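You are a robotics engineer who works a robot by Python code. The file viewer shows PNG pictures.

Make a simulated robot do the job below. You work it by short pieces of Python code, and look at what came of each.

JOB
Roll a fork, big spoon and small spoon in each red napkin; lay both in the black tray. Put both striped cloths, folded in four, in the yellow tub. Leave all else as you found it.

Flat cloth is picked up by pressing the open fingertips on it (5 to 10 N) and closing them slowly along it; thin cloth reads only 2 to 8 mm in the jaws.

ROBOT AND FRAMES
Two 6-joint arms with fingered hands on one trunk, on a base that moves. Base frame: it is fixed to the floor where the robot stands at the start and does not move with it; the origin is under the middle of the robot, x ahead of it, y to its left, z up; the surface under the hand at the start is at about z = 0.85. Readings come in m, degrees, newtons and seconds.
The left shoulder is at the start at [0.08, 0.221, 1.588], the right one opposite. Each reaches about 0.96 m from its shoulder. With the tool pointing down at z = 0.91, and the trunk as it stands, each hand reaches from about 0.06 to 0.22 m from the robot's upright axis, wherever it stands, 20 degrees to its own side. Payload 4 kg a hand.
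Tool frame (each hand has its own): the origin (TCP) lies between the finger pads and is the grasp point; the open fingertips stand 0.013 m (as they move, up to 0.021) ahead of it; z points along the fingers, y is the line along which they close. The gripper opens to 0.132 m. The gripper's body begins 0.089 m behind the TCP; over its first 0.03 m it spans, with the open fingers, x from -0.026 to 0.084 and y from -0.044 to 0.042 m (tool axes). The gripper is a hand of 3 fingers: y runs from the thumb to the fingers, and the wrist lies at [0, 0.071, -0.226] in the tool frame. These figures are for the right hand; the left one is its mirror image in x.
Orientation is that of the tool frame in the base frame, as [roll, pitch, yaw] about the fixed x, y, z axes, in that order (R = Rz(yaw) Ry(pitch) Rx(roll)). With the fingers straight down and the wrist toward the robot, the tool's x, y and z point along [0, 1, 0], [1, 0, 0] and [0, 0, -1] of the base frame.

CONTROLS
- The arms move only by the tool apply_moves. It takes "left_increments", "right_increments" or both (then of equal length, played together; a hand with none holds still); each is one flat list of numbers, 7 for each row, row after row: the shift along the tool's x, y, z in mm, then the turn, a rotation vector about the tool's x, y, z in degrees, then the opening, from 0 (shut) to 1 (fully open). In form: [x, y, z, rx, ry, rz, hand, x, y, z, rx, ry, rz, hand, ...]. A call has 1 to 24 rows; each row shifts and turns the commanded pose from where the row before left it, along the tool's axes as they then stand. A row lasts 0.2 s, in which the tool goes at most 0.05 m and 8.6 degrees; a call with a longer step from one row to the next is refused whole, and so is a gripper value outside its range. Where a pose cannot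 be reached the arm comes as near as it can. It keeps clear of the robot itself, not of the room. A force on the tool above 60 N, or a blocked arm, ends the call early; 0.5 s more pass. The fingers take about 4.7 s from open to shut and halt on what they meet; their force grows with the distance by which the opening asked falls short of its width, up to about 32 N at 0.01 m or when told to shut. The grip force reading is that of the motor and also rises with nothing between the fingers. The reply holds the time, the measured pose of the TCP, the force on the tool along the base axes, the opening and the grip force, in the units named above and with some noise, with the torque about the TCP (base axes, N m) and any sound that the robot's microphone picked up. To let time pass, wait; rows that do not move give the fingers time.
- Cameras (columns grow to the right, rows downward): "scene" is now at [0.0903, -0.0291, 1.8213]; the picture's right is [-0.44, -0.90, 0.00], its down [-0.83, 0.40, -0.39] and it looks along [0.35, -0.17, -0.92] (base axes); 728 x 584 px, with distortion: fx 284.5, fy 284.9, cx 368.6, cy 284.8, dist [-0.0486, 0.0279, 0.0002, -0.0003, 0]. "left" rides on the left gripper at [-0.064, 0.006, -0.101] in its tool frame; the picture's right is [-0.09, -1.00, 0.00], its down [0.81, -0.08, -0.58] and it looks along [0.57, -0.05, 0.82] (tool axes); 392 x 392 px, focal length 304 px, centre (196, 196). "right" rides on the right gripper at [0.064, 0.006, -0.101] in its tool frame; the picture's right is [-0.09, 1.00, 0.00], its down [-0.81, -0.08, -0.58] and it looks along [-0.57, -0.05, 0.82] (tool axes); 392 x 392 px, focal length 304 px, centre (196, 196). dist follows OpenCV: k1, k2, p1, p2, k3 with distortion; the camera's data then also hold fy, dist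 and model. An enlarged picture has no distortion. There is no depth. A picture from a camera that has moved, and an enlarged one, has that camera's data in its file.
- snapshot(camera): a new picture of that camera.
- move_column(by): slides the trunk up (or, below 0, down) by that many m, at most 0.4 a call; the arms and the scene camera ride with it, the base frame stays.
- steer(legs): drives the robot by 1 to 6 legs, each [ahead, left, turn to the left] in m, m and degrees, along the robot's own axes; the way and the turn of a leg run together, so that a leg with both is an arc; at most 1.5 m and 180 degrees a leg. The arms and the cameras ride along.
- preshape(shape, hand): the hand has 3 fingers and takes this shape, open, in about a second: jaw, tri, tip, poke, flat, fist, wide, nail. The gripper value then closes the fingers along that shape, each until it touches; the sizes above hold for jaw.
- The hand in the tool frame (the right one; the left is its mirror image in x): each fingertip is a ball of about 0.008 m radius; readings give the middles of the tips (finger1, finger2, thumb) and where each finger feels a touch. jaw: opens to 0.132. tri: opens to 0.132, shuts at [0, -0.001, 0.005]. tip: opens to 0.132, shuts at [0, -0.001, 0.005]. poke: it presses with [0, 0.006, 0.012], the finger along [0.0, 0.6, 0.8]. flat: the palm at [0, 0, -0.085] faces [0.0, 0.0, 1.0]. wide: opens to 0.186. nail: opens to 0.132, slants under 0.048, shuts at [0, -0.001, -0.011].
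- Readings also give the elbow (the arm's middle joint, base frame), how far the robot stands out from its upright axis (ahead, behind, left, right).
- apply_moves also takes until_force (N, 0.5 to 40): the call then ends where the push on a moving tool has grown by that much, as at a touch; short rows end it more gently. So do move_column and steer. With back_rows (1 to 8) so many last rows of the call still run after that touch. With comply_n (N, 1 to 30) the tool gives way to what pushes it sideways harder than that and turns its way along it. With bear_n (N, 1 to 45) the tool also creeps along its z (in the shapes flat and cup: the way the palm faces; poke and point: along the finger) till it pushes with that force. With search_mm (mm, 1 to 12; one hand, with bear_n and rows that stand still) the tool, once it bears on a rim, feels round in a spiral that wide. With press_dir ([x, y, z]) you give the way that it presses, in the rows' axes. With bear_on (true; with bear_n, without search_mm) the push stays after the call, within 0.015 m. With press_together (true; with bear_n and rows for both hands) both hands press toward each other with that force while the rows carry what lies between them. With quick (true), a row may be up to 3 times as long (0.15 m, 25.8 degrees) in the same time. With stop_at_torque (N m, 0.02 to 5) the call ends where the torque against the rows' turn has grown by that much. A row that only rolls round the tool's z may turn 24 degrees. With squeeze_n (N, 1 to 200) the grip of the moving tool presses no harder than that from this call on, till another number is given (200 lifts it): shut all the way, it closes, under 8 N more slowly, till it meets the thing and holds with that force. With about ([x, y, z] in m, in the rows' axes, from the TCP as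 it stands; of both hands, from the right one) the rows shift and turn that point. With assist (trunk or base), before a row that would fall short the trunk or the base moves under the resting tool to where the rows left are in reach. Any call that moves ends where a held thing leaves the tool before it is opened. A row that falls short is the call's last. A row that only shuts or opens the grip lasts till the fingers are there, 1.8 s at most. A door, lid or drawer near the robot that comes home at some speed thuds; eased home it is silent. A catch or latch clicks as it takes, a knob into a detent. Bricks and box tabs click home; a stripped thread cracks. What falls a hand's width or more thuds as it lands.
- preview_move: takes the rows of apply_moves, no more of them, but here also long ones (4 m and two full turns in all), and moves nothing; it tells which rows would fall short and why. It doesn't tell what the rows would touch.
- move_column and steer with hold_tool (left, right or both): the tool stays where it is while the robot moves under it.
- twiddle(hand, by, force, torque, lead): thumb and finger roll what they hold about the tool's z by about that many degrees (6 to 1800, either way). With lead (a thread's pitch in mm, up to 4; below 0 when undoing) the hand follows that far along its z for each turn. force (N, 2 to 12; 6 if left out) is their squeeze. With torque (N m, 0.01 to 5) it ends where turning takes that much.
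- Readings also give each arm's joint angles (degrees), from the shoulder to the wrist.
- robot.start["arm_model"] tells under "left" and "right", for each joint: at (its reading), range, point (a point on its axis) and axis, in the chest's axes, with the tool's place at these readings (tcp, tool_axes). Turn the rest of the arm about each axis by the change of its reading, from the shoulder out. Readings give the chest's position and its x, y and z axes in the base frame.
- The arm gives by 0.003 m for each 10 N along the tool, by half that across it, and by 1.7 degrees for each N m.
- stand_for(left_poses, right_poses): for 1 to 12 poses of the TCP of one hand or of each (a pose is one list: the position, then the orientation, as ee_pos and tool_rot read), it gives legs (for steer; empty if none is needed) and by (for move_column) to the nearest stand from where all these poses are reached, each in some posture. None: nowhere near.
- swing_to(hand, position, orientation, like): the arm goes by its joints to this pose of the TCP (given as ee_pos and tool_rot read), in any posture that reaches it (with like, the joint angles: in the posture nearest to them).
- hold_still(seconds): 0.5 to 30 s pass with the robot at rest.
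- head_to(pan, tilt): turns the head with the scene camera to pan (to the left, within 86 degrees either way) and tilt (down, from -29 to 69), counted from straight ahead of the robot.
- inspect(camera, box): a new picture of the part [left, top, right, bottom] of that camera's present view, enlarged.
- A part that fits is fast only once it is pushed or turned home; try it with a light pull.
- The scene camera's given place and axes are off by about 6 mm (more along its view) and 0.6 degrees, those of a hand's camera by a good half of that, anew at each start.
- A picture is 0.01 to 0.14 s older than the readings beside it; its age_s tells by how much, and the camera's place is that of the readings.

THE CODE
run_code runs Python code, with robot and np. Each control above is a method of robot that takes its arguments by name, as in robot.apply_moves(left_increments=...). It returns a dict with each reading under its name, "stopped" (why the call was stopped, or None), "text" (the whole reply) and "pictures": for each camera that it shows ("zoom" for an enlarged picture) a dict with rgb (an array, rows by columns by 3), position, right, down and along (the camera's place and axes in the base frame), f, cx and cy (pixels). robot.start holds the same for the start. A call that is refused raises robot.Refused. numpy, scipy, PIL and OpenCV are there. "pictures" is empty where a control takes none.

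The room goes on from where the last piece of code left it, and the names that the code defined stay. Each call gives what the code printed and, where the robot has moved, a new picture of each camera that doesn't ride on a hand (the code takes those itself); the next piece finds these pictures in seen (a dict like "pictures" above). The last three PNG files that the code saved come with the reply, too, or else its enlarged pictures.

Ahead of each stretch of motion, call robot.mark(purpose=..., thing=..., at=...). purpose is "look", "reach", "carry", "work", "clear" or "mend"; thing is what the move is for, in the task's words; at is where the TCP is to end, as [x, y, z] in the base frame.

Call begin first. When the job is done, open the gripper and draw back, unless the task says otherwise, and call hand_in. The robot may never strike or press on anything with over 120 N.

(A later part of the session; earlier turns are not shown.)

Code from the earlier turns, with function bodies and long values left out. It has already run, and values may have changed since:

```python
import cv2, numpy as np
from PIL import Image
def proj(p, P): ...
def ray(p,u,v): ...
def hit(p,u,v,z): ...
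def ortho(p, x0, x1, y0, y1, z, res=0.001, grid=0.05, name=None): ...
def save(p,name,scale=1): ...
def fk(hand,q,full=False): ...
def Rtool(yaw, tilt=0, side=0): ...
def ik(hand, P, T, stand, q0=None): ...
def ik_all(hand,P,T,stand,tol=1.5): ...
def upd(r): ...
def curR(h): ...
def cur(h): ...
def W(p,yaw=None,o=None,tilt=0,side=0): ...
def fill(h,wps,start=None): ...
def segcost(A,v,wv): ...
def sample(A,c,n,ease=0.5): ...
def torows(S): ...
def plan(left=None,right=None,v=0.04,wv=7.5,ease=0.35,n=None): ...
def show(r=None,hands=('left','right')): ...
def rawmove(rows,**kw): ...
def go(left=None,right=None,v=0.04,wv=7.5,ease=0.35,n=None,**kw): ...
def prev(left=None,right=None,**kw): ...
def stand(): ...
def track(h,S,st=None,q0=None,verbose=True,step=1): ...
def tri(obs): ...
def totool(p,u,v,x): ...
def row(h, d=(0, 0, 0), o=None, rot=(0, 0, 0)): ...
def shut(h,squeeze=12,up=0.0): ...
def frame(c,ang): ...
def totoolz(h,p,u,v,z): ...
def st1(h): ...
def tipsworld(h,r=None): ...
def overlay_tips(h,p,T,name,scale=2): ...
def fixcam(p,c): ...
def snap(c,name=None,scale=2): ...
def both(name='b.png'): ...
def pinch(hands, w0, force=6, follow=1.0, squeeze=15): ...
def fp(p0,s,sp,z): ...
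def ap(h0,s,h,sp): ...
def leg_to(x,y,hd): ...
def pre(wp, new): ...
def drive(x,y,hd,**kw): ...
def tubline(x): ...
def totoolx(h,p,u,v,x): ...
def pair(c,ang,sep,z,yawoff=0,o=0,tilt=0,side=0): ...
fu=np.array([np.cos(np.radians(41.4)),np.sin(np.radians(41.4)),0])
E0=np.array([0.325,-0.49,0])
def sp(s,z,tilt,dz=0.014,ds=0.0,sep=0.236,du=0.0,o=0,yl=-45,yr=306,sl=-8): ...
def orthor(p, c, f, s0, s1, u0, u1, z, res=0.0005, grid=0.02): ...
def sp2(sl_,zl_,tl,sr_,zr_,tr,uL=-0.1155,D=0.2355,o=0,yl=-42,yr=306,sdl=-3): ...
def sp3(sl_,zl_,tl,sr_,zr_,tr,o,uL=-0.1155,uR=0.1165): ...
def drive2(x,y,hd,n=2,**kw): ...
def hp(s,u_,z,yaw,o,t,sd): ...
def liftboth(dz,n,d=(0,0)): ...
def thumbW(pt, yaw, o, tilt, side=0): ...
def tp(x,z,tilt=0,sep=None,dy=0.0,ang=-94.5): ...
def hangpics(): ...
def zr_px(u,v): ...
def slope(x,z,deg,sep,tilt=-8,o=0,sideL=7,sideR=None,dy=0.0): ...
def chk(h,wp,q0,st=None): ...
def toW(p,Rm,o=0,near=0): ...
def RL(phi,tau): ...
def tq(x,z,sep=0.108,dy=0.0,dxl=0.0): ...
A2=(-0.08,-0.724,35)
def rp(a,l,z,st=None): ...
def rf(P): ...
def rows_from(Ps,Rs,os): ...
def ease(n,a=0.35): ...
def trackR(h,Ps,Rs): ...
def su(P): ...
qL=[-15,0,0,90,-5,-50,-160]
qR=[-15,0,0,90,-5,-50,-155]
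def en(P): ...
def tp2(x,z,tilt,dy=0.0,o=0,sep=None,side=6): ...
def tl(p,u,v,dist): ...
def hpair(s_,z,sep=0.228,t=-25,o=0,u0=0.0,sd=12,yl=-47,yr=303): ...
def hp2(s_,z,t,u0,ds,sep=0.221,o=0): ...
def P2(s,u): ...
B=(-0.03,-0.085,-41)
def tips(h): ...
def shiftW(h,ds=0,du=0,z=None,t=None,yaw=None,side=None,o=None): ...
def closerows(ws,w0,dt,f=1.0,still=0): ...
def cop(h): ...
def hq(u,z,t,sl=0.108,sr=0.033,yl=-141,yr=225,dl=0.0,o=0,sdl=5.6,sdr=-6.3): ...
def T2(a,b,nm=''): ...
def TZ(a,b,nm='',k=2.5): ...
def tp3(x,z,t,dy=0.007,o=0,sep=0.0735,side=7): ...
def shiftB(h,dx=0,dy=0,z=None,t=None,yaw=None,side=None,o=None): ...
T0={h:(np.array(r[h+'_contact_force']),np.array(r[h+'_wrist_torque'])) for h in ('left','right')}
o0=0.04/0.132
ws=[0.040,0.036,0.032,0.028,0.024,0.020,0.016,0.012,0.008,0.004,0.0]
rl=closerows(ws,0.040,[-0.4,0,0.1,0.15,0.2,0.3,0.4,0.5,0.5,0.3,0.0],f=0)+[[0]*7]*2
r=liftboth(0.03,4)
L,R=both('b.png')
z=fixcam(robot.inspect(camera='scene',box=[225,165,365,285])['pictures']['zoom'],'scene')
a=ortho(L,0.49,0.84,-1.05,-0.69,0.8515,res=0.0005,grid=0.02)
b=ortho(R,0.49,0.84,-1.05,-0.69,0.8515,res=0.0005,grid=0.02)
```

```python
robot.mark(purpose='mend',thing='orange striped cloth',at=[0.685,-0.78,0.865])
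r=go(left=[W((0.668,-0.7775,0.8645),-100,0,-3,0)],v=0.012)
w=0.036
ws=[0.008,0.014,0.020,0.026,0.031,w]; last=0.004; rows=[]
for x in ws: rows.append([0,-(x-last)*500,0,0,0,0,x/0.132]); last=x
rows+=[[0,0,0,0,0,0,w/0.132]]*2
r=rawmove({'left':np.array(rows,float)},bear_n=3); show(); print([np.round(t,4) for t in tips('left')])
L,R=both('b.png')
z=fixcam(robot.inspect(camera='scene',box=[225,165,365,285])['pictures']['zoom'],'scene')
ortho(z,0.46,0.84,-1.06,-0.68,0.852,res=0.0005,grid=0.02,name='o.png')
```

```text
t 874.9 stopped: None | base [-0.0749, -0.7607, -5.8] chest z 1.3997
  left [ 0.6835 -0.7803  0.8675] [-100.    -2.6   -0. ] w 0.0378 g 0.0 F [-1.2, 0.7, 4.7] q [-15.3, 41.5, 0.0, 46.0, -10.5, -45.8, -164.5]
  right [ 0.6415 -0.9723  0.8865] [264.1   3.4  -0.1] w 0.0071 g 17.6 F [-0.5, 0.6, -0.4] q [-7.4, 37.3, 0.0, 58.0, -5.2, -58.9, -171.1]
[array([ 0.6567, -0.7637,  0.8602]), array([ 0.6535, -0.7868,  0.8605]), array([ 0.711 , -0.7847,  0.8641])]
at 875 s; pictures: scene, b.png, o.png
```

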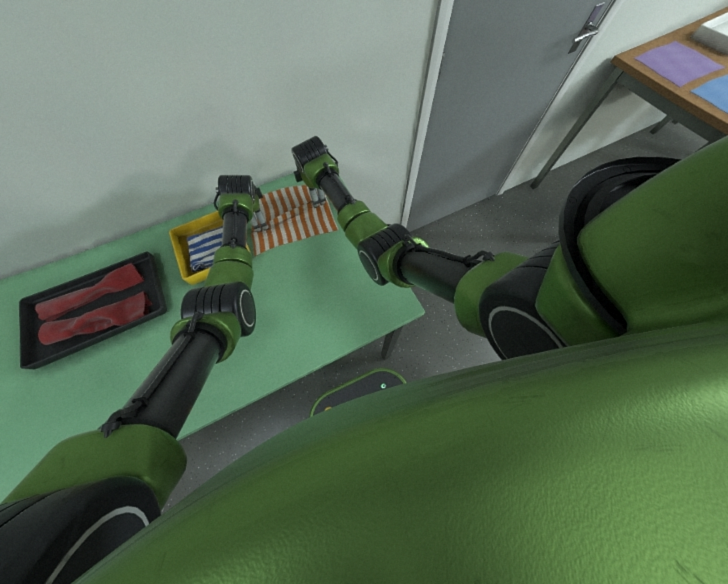

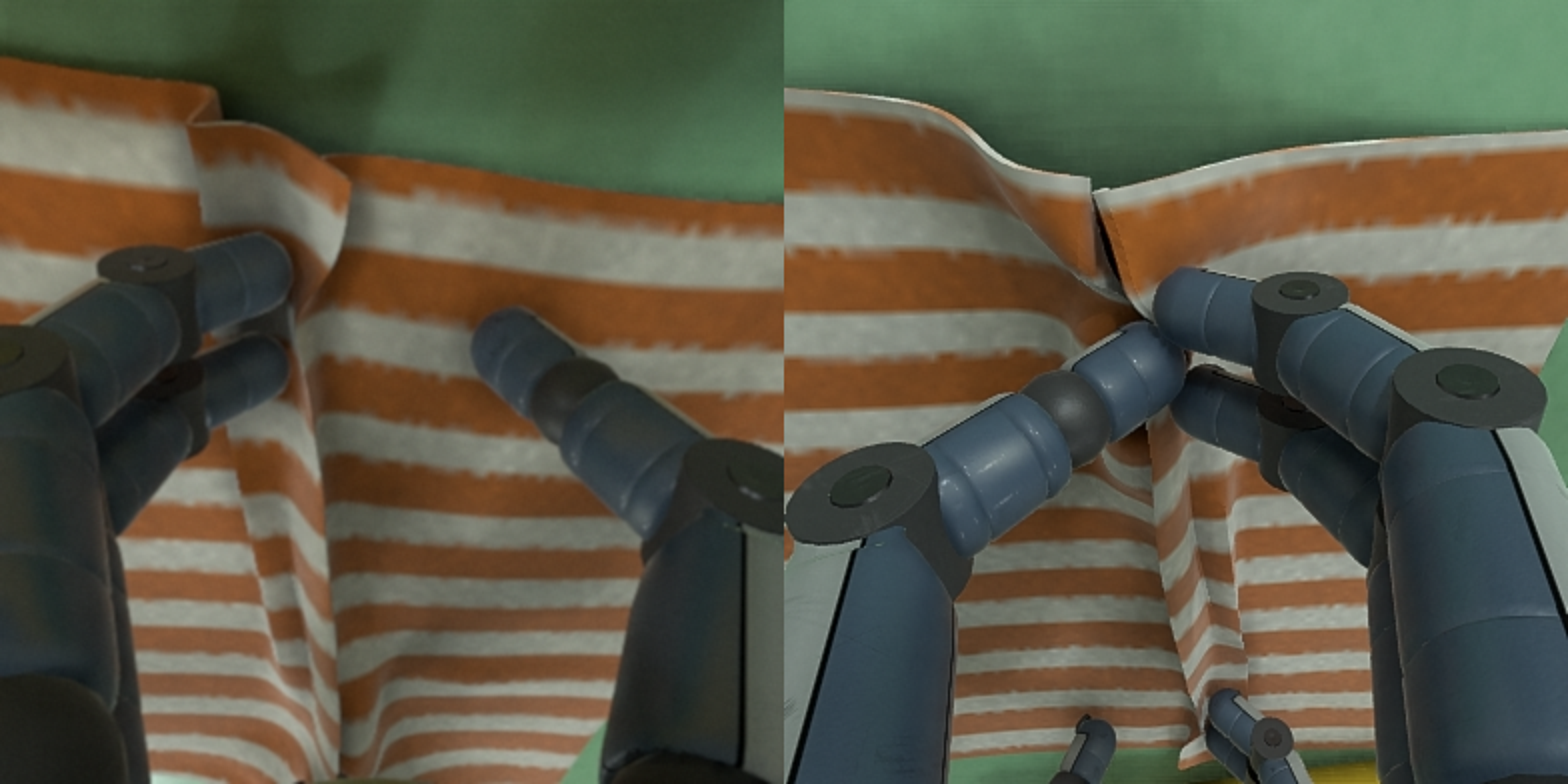

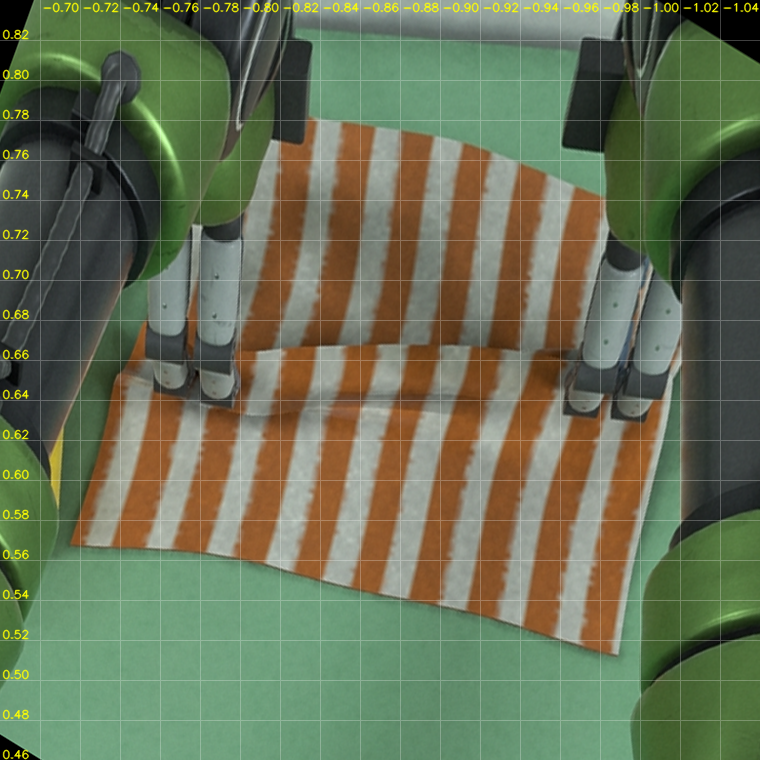

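```python
def T2b(a,b,nm=''):
    X,e=tri([(L,a[0]/2,a[1]/2),(R,(b[0]-784)/2,b[1]/2)]); print(nm,np.round(X,4),e); return X
T2b((350,182),(1180,768),'apex at left edge')
print('far edge',[np.round(hit(L,u/2,v/2,0.8515),4) for u,v in [(600,730),(585,755),(568,780)]])
print('foot of far flank',[np.round(hit(L,u/2,v/2,0.8525),4) for u,v in [(330,155),(318,370),(335,500)]])
for zz in (0.862,0.868,0.874): print(zz,[np.round(hit(L,u/2,v/2,zz),4) for u,v in [(303,370),(326,500),(190,125),(238,480)]])
zl=fixcam(robot.inspect(camera='left',box=[70,20,230,280])['pictures']['zoom'],'left'); zr=fixcam(robot.inspect(camera='right',box=[150,230,290,392])['pictures']['zoom'],'right')
Image.fromarray(np.hstack([zl['rgb'],zr['rgb']])).resize((1568,784),Image.BICUBIC).save('z2.png')
a=ortho(L,0.49,0.84,-1.05,-0.69,0.8515,res=0.0005,grid=0.02); b=ortho(R,0.49,0.84,-1.05,-0.69,0.8515,res=0.0005,grid=0.02)
Image.fromarray(np.hstack([a,b])).save('o.png')
```

```text
apex at left edge [ 0.6802 -0.7485  0.8623] [array([3.7, 0.3]), array([ 1.4, -0.1])]
far edge [array([ 0.7529, -0.9782,  0.8515]), array([ 0.7489, -0.9992,  0.8515]), array([ 0.7437, -1.0222,  0.8515])]
foot of far flank [array([ 0.6754, -0.7459,  0.8525]), array([ 0.6661, -0.7925,  0.8525]), array([ 0.6643, -0.8343,  0.8525])]
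0.862 [array([ 0.6644, -0.7861,  0.862 ]), array([ 0.6637, -0.8246,  0.862 ]), array([ 0.654 , -0.7368,  0.862 ]), array([ 0.6439, -0.8153,  0.862 ])]
0.868 [array([ 0.6655, -0.7823,  0.868 ]), array([ 0.6648, -0.8186,  0.868 ]), array([ 0.6556, -0.7357,  0.868 ]), array([ 0.6461, -0.8099,  0.868 ])]
0.874 [array([ 0.6665, -0.7785,  0.874 ]), array([ 0.6659, -0.8127,  0.874 ]), array([ 0.6573, -0.7346,  0.874 ]), array([ 0.6484, -0.8044,  0.874 ])]
at 875 s; pictures: z2.png, o.png
```

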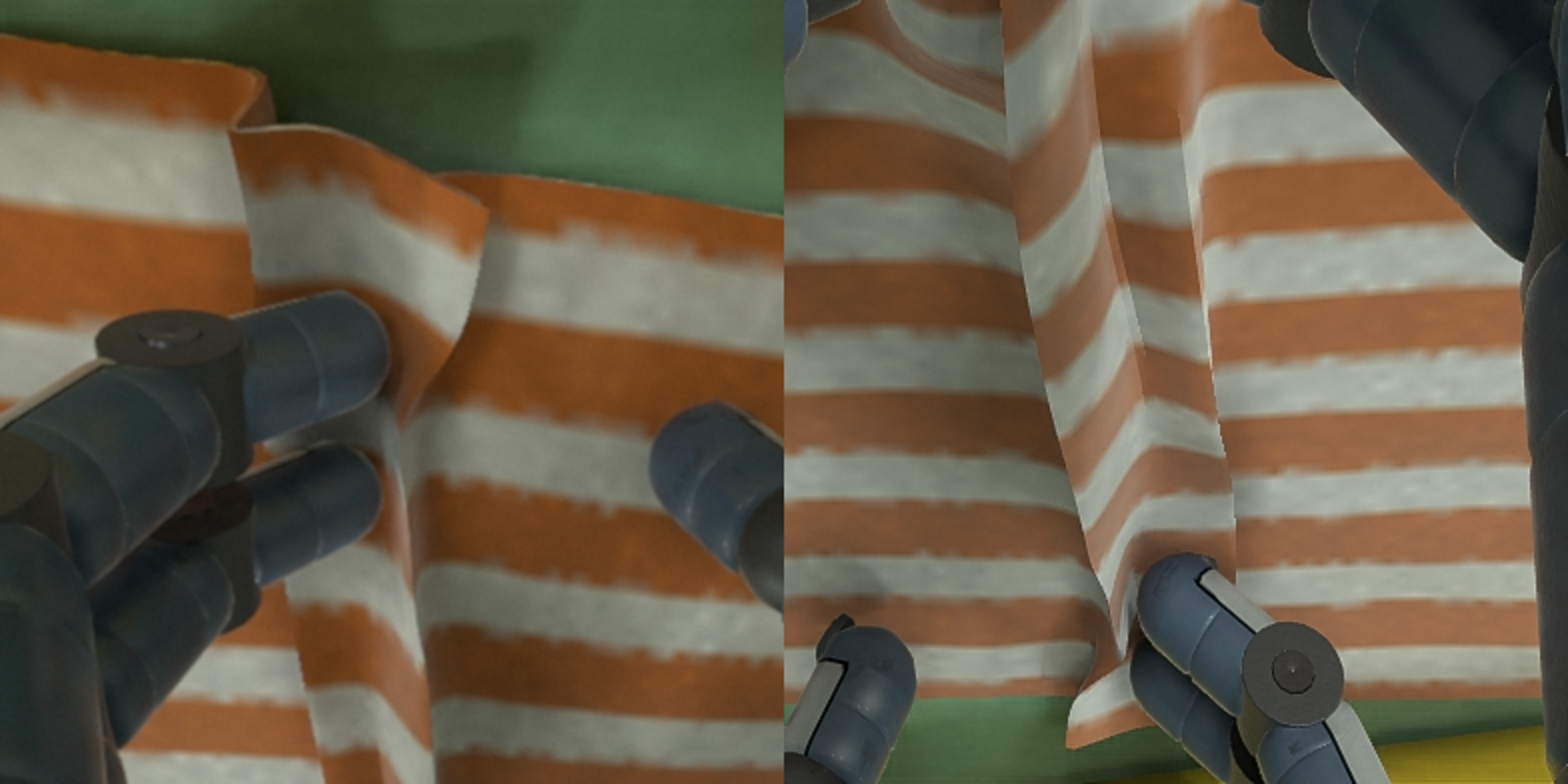

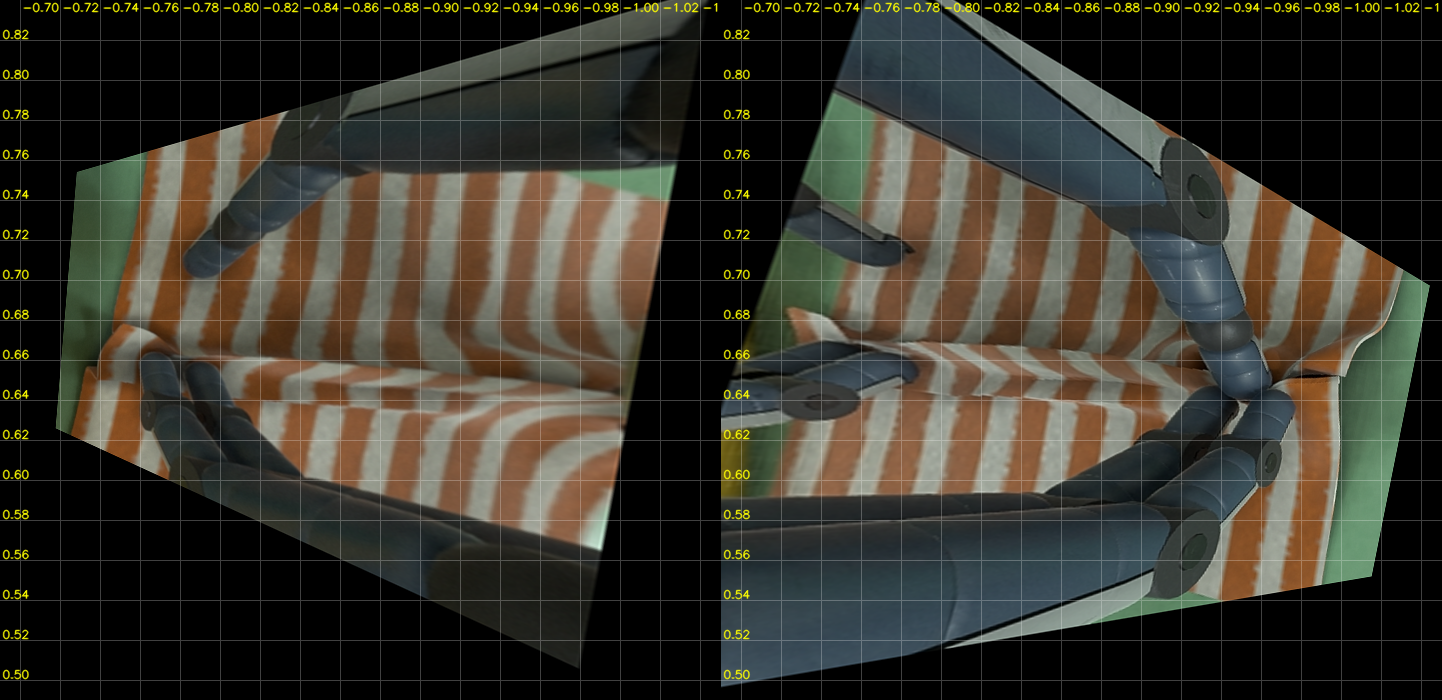

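```python
rows=closerows([0.030,0.024,0.019],0.036,[0.5,1.0,1.5],f=1.0)+closerows([0.019,0.019],0.019,[2.0,0.5])+closerows([0.015,0.011,0.007,0.003,0.0],0.019,[0.4,0.4,0.3,0,0],f=0.7)+[[0]*7]*2
r=rawmove({'left':np.array(rows,float)},bear_n=7,squeeze_n=18); st1('left'); print([l for l in r['text'].split('\n') if 'reach' in l])
L,R=both('b0.png')
robot.mark(purpose='work',thing='orange striped cloth',at=[0.65,-0.87,1.02])
r=go(left=[shiftB('left',0,0,0.888)],v=0.01); show()
L,R=both('b.png')
z=fixcam(robot.inspect(camera='scene',box=[225,165,365,285])['pictures']['zoom'],'scene')
ortho(z,0.46,0.84,-1.06,-0.68,0.852,res=0.0005,grid=0.02,name='o.png')
```

```text
[0.6698, -0.7785, 0.8628] w 0.0071 g 18.3 F [1.8, -0.9, 6.9] touch None tips [[-0.0123, 0.0056, 0.0027], [0.0127, 0.0062, 0.0034], [-0.0002, -0.0054, 0.0009]]
[]
t 879.8 stopped: None | base [-0.0749, -0.7607, -5.8] chest z 1.3996
  left [ 0.6679 -0.7775  0.8854] [-100.     3.7    0.2] w 0.0056 g 18.3 F [0.5, 0.1, 0.4] q [-15.0, 42.7, 0.0, 48.3, -7.6, -55.2, -166.8]
  right [ 0.642  -0.9725  0.8862] [264.1   3.4  -0.1] w 0.0068 g 18.0 F [-0.8, 0.5, -0.3] q [-7.4, 37.2, 0.0, 58.2, -5.2, -59.0, -171.2]
at 880 s; pictures: scene, b0.png, b.png, o.png
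```

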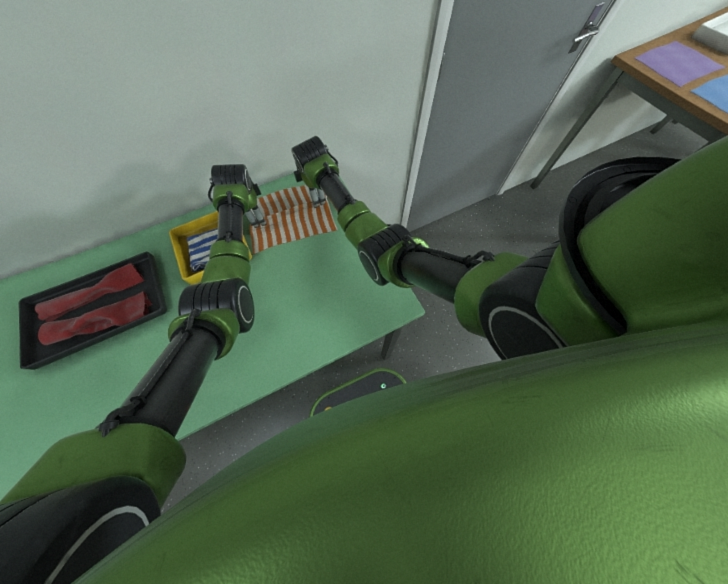

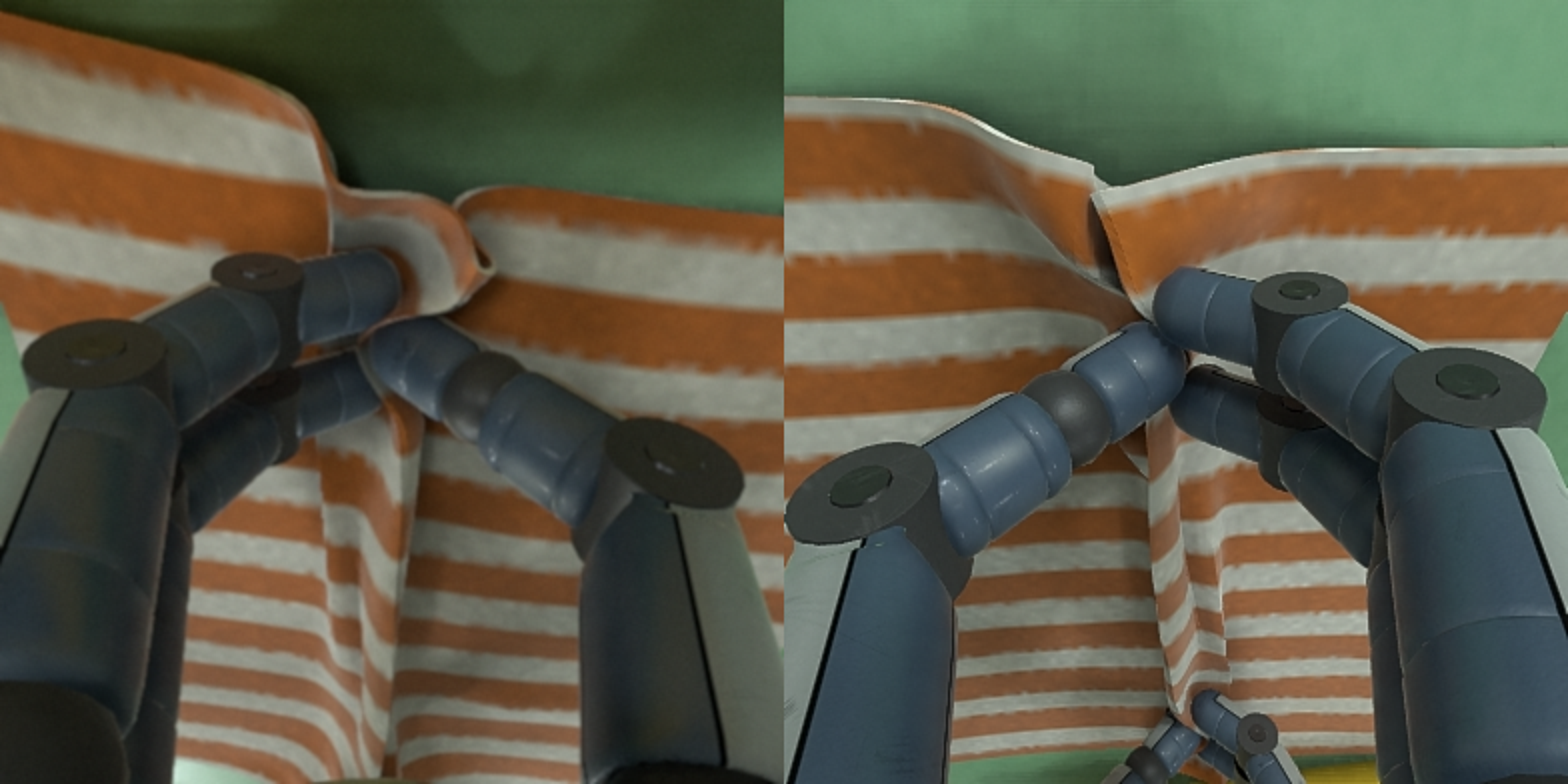

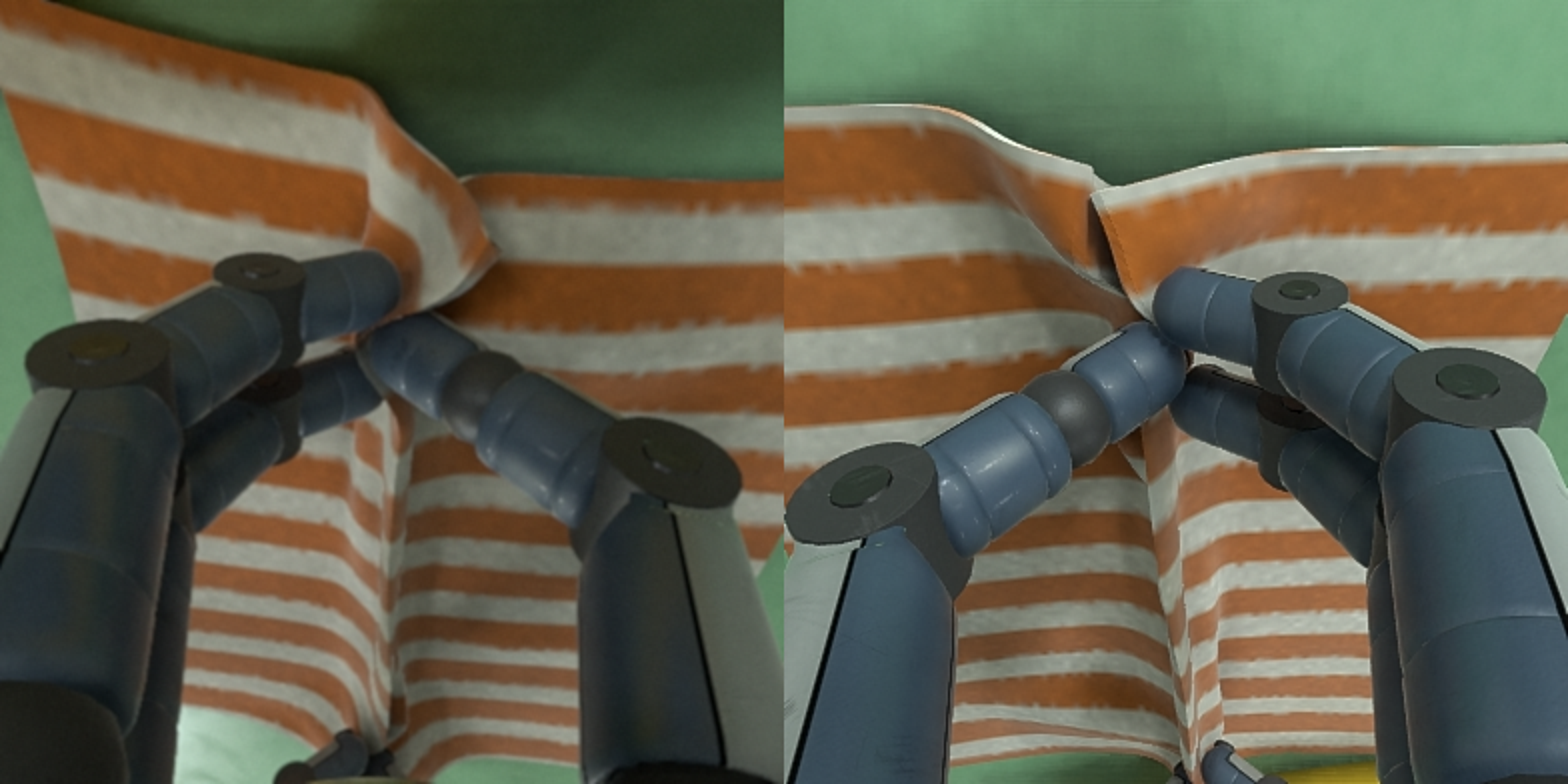

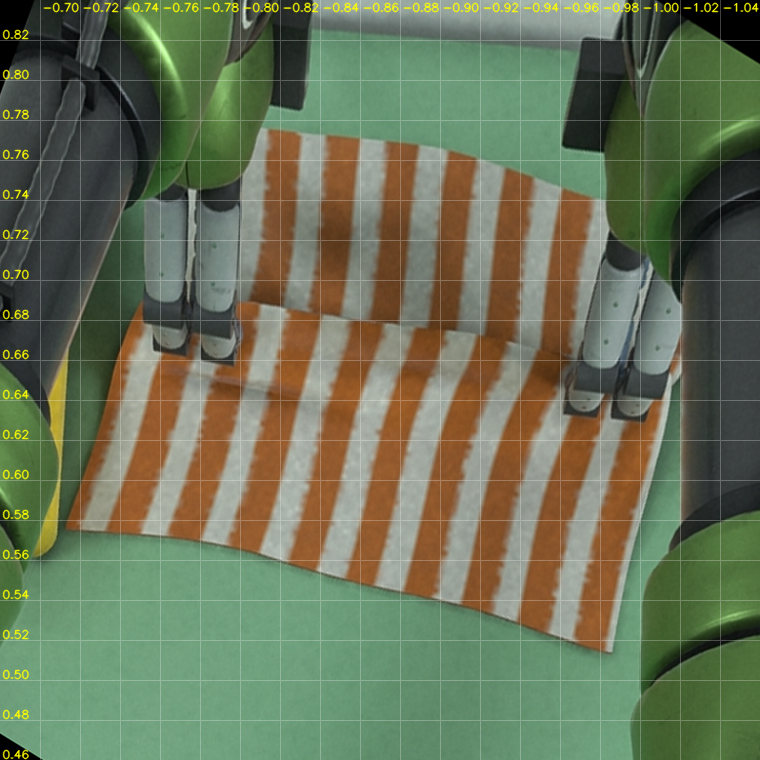

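```python
SEP1=float(np.linalg.norm(cur('left')[:2]-cur('right')[:2])); print(SEP1)
def op(s,z,t,u0=-0.012,o=0,sep=None,dsl=0.0):
    sep=sep or SEP1-0.002
    return hp(s+dsl,u0-sep/2,z,-50,o,t,0),hp(s-dsl,u0+sep/2,z,308,o,t,0)
robot.mark(purpose='carry',thing='orange striped cloth',at=[float(x) for x in (*P2(0.128,-0.012),0.873)])
r=upd(robot.move_column(by=0.10))
Lc,Rc=[pre(w,A2) for w in op(-0.02,1.025,2)]; print(Lc,Rc)
L1=shiftB('left',-0.04,0,1.02); R1=shiftB('right',-0.035,0,1.02)
Ss,rows=plan([L1,Lc],[R1,Rc],v=0.03)
print(len(rows['left']),[(round(e,2),np.round(Q[-1])) for e,Q in [track(h,Ss[h],verbose=False) for h in Ss]],np.round(np.linalg.norm(Ss['left'][:,:3]-Ss['right'][:,:3],axis=1),4))
r=rawmove(rows); show()
L,R=both('b.png')
z=fixcam(robot.inspect(camera='scene',box=[245,235,365,335])['pictures']['zoom'],'scene'); save(z,'z.png',1.5)
```

```text
0.19671250595729806
[  0.3634  -0.7391   1.025  -90.8      2.       0.       0.    ] [  0.3655  -0.9338   1.025  267.2      2.       0.       0.    ]
11 [(np.float64(0.0), array([ -29.,   -4.,    0.,  122.,  -20.,  -86., -151.])), (np.float64(0.0), array([ -16.,   -5.,    0.,  123.,   -8.,  -81., -168.]))] [0.1978 0.1975 0.1973 0.197  0.1967 0.1963 0.196  0.1956 0.1953 0.1951 0.1949 0.1947]
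t 885.4 stopped: None | base [-0.0749, -0.7607, -5.8] chest z 1.4998
  left [ 0.3617 -0.7389  1.0252] [-91.    1.7  -0.3] w 0.0056 g 18.2 F [0.6, -0.2, 0.4] q [-29.8, -3.5, 0.0, 122.1, -20.9, -85.9, -150.1]
  right [ 0.3641 -0.9319  1.0256] [267.1   2.    0.1] w 0.0068 g 17.9 F [-0.6, 0.4, -0.9] q [-15.7, -4.9, 0.0, 123.6, -8.0, -81.4, -168.7]
at 886 s; pictures: scene, b.png, z.png
```

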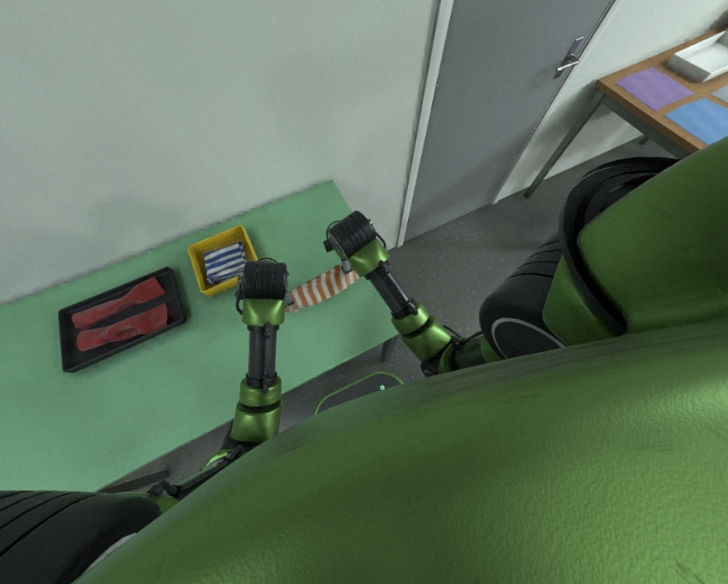

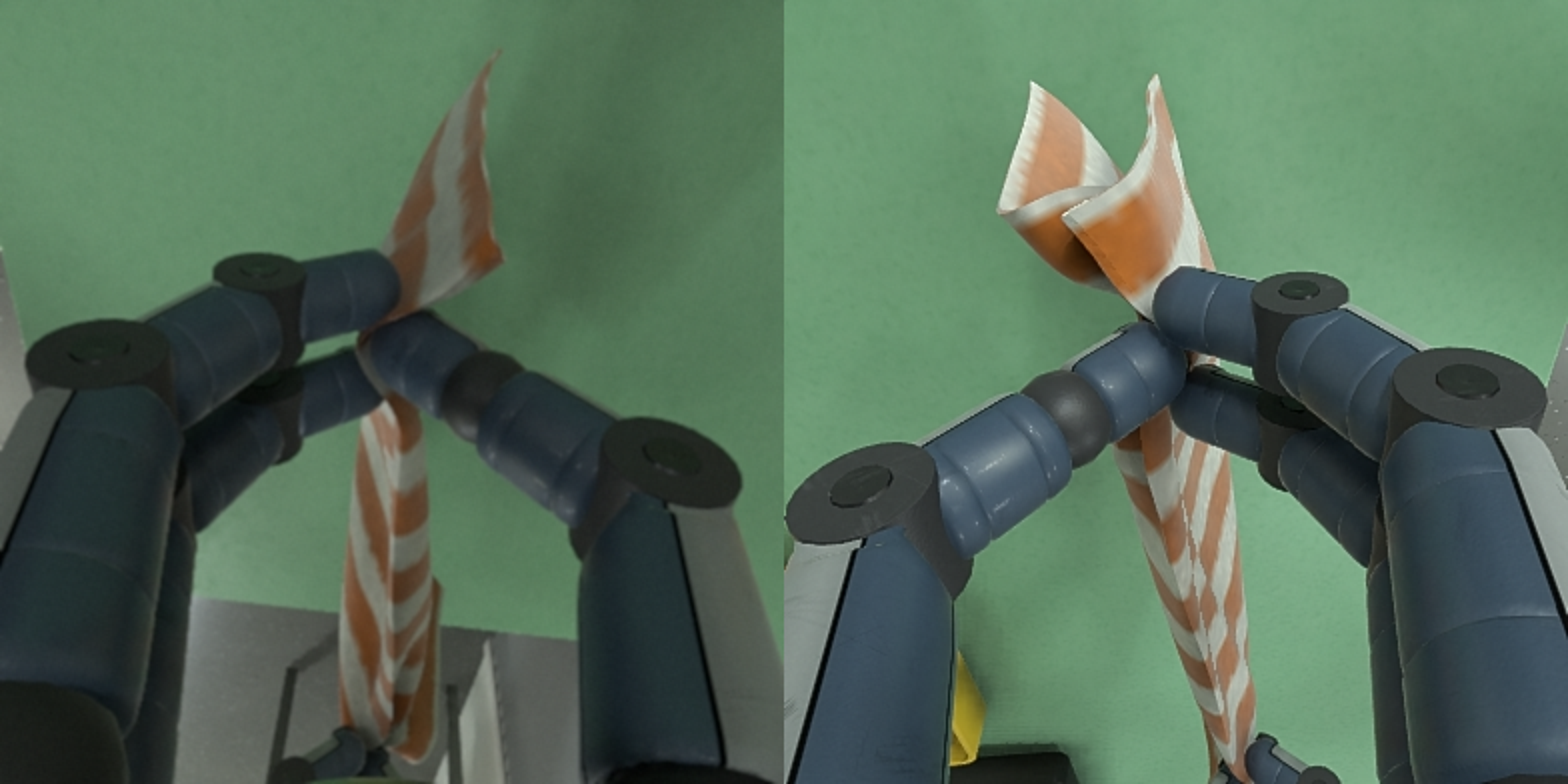

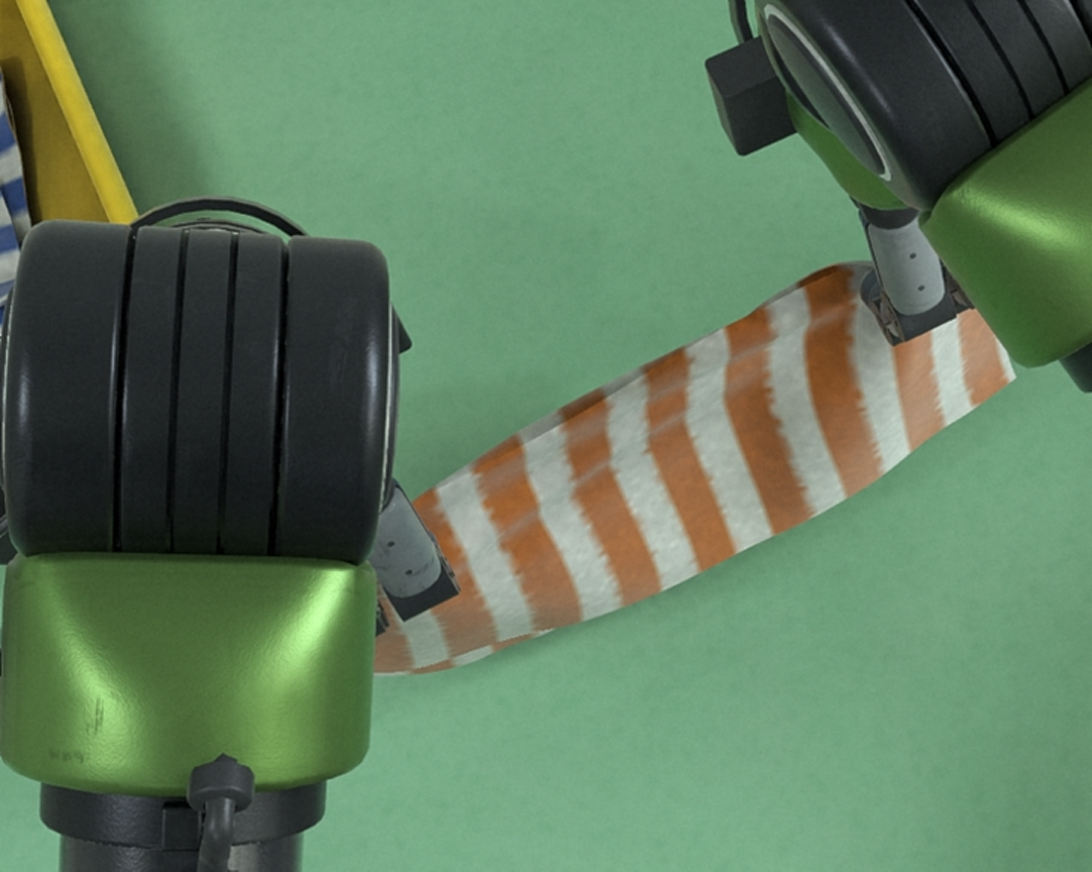

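```python
r=drive2(*A2,n=1)
path=[(-0.016,0.998,2),(0.0,0.975,3),(0.04,0.948,5),(0.08,0.915,7),(0.11,0.888,8),(0.128,0.873,8)]
wp=[op(*p) for p in path]
Ss,rows=plan([w[0] for w in wp],[w[1] for w in wp],v=0.02)
res=[track(h,Ss[h],verbose=False) for h in Ss]
print(len(rows['left']),[(round(e,2),np.round(Q[-1]),np.round(Q[:,6].min())) for e,Q in res])
L,R=both('b0.png')
```

```text
t 889.0 stopped: None | base [-0.0838, -0.7194, 35.3] chest z 1.4998
  left [ 0.2398 -0.4191  1.0246] [-50.1   1.8  -0.3] w 0.0053 g 18.3 F [0.1, 0.1, 0.6] q [-29.8, -3.5, 0.0, 122.0, -20.8, -85.8, -150.2]
  right [ 0.3675 -0.5639  1.0253] [308.    2.    0.1] w 0.004 g 18.0 F [-0.7, 0.0, -0.7] q [-15.7, -4.9, 0.0, 123.7, -8.0, -81.4, -168.7]
11 [(np.float64(0.0), array([ -18.,   17.,    0.,   72.,  -14.,  -59., -153.]), np.float64(-153.0)), (np.float64(0.0), array([ -12.,   18.,    0.,   70.,   -6.,  -57., -169.]), np.float64(-169.0))]
at 890 s; pictures: scene, b0.png
```

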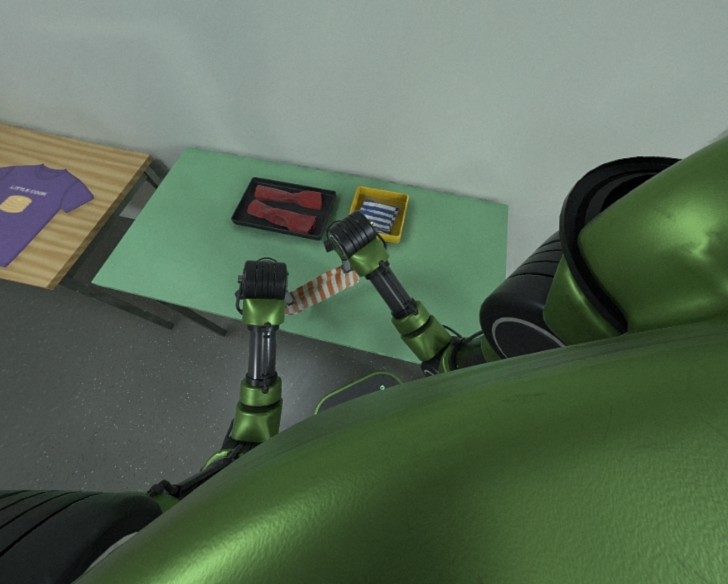

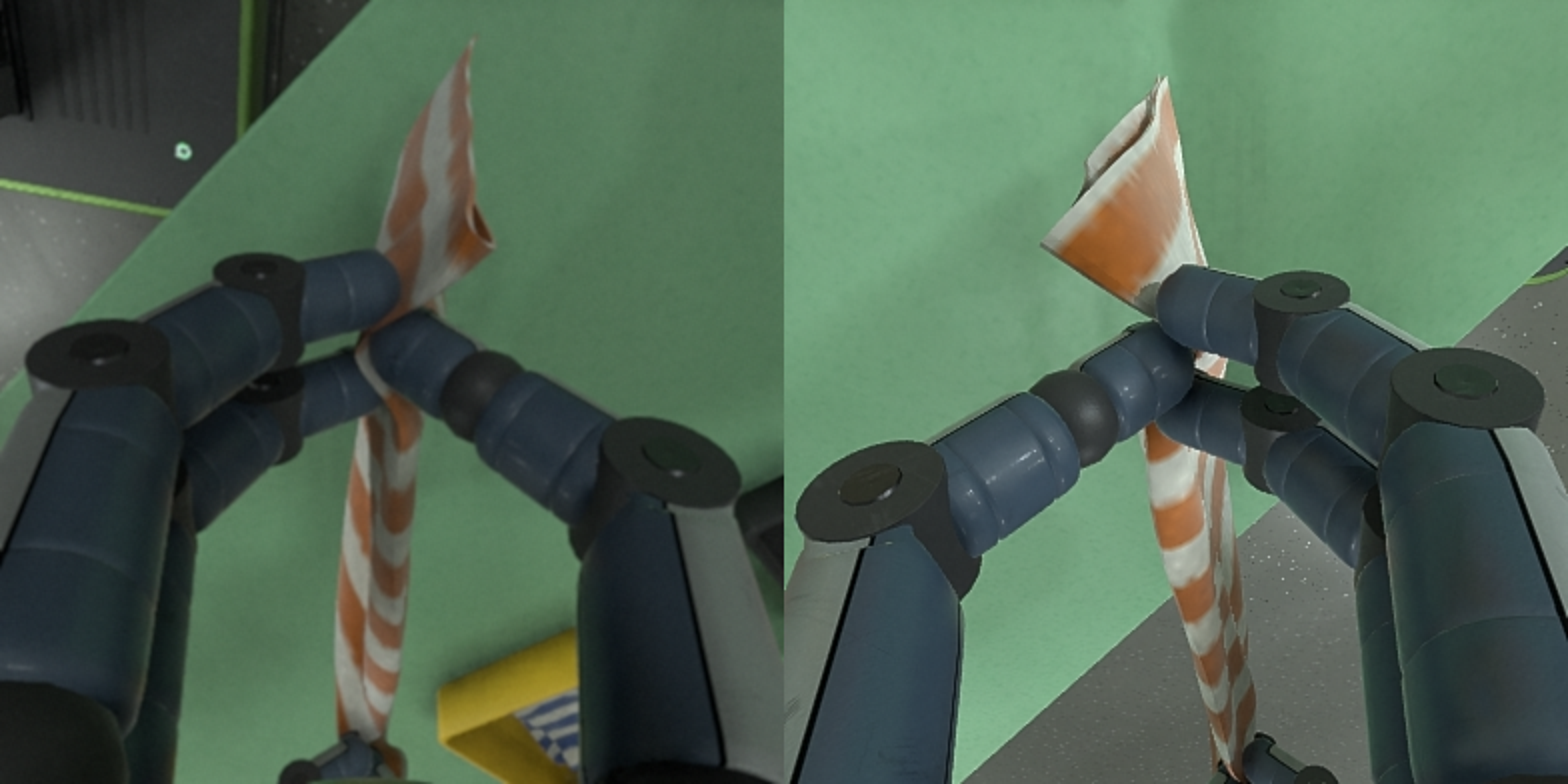

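```python
r=rawmove(rows); show()
L,R=both('b.png')
z=fixcam(robot.inspect(camera='scene',box=[255,220,385,335])['pictures']['zoom'],'scene')
Image.fromarray(orthor(z,E0,fu,-0.08,0.22,-0.22,0.2,0.855,res=0.0004)).save('o.png')
```

```text
t 893.7 stopped: None | base [-0.0838, -0.7194, 35.3] chest z 1.4998
  left [ 0.3493 -0.323   0.8725] [-50.3   7.9  -0.1] w 0.0053 g 18.4 F [0.1, 0.3, 1.2] q [-17.9, 16.1, 0.0, 73.1, -13.8, -59.7, -153.7]
  right [ 0.478  -0.4684  0.8731] [308.    8.    0.2] w 0.004 g 18.1 F [-0.4, -0.1, -0.6] q [-12.1, 17.8, 0.0, 70.8, -6.0, -56.9, -169.1]
at 894 s; pictures: scene, b.png, o.png
```

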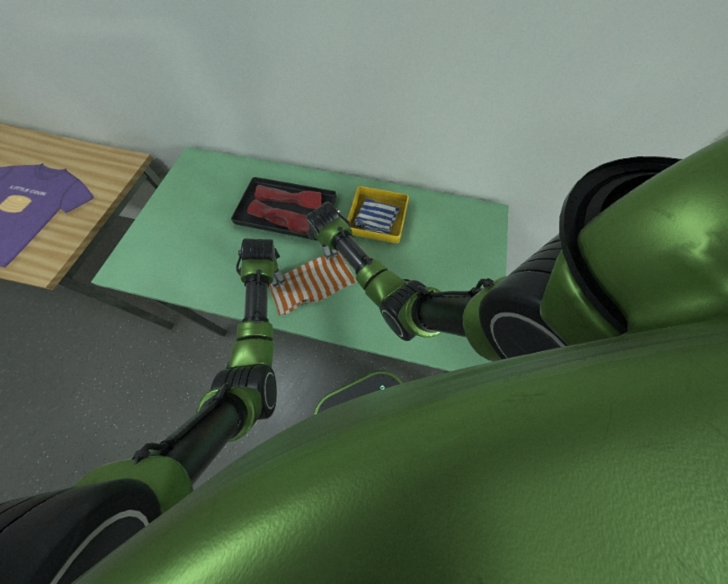

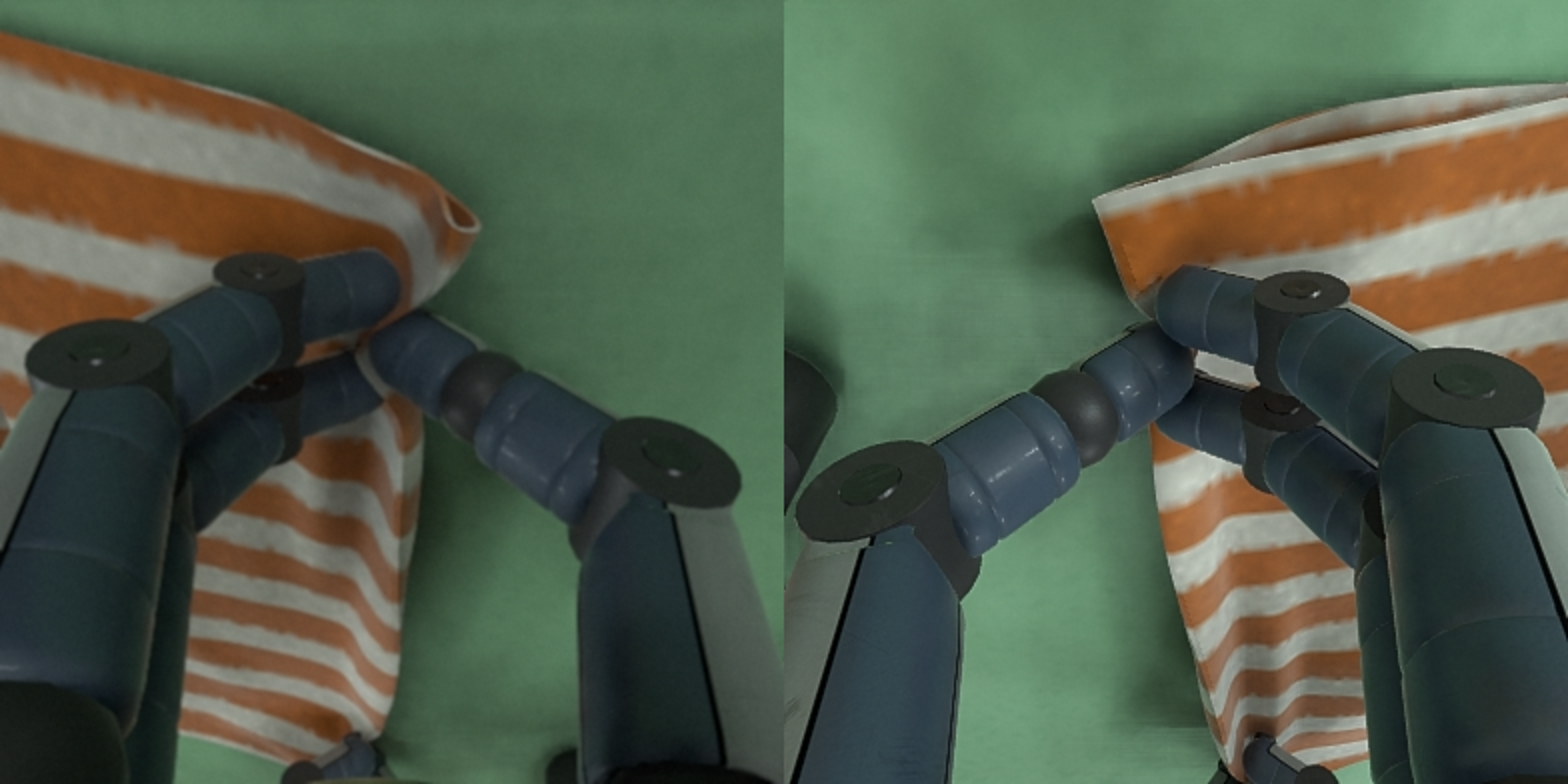

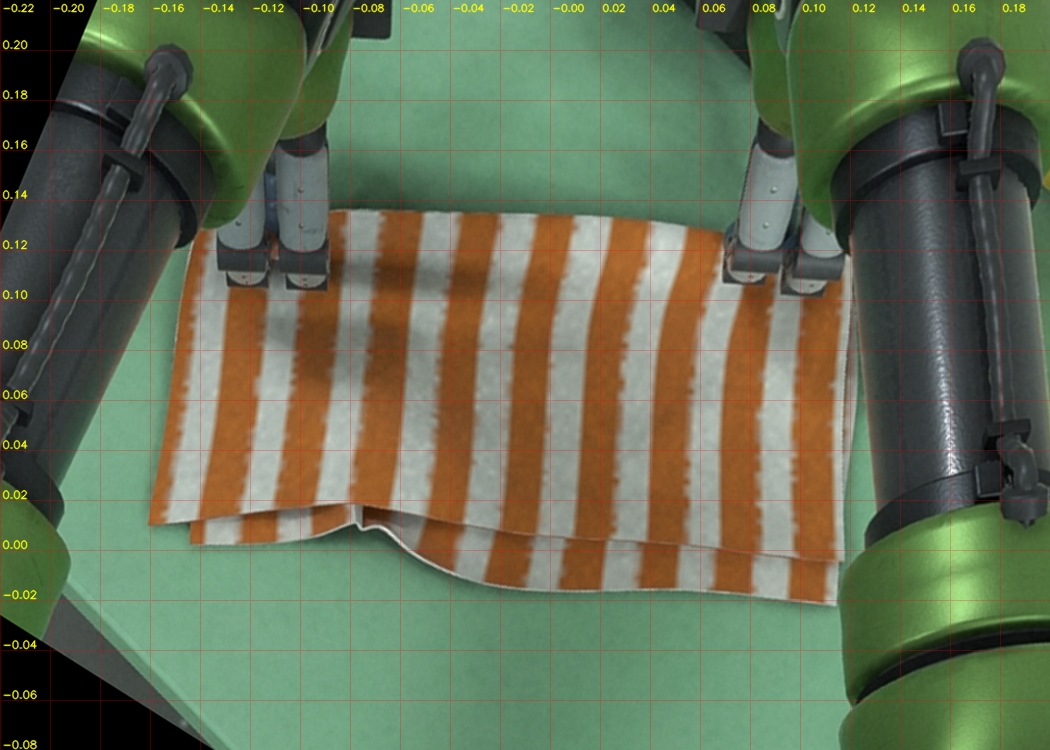

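```python
robot.mark(purpose='clear',thing='orange striped cloth',at=[float(x) for x in (*P2(0.135,-0.012),0.94)])
rl=np.array([[0,-2,0,0,0,0,0.07],[0,-3,-1,0,0,0,0.14],[0,-3,-1.5,0,0,0,0.21],[0,0,-1.5,0,0,0,0.21]],float)
r=rawmove({'left':rl,'right':rl})
L,R=both('b0.png')
# rise, and on the way close up into the pair for the far end, as it will stand after the drive to B
def fh(z,t=4,o=0.25): return hp(0.110,0.085,z,-141,o,t,6), hp(0.020,0.085,z,221,o,t,-8)
Lc,Rc=[pre(w,B) for w in fh(0.945)]; print(Lc,Rc,su(Lc[:3]),su(Rc[:3]))
stB=(*B,stand()[3]); print([chk(h,w,q,stB) for h,w,q in zip(('left','right'),fh(0.865),(qL,qR))])
r=go([shiftW('left',0.004,0,0.895,t=4),shiftW('left',0.004,0,0.93,t=3)],[shiftW('right',0.003,0,0.895,t=4),shiftW('right',0.003,0,0.93,t=3)],v=0.018); show()
L,R=both('b.png')
z=fixcam(robot.inspect(camera='scene',box=[255,220,385,335])['pictures']['zoom'],'scene')
Image.fromarray(orthor(z,E0,fu,-0.08,0.22,-0.22,0.2,0.855,res=0.0004)).save('o.png')
```

```text
[  0.4179  -0.3335   0.945  -64.7      4.       6.       0.25  ] [  0.4597  -0.4132   0.945  297.3      4.      -8.       0.25  ] (0.1732, -0.056) (0.1518, 0.0315)
[(array([ -18.,   25.,   58.,   -0.,  -46., -170.]), np.float64(0.0)), (array([ -16.,   19.,   66.,  -10.,  -50., -149.]), np.float64(0.0))]
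t 896.4 stopped: None | base [-0.0838, -0.7194, 35.3] chest z 1.4998
  left [ 0.3585 -0.3141  0.9301] [-50.3   3.   -0. ] w 0.0267 g 0.0 F [0.0, 0.3, 0.5] q [-18.0, 14.5, 0.0, 84.1, -14.9, -64.5, -155.0]
  right [ 0.4869 -0.4616  0.9305] [308.    2.9  -0.1] w 0.0279 g 0.1 F [-0.9, 0.4, -0.9] q [-12.2, 15.8, 0.0, 82.5, -6.2, -61.5, -169.6]
at 896 s; pictures: scene, b0.png, b.png, o.png
```

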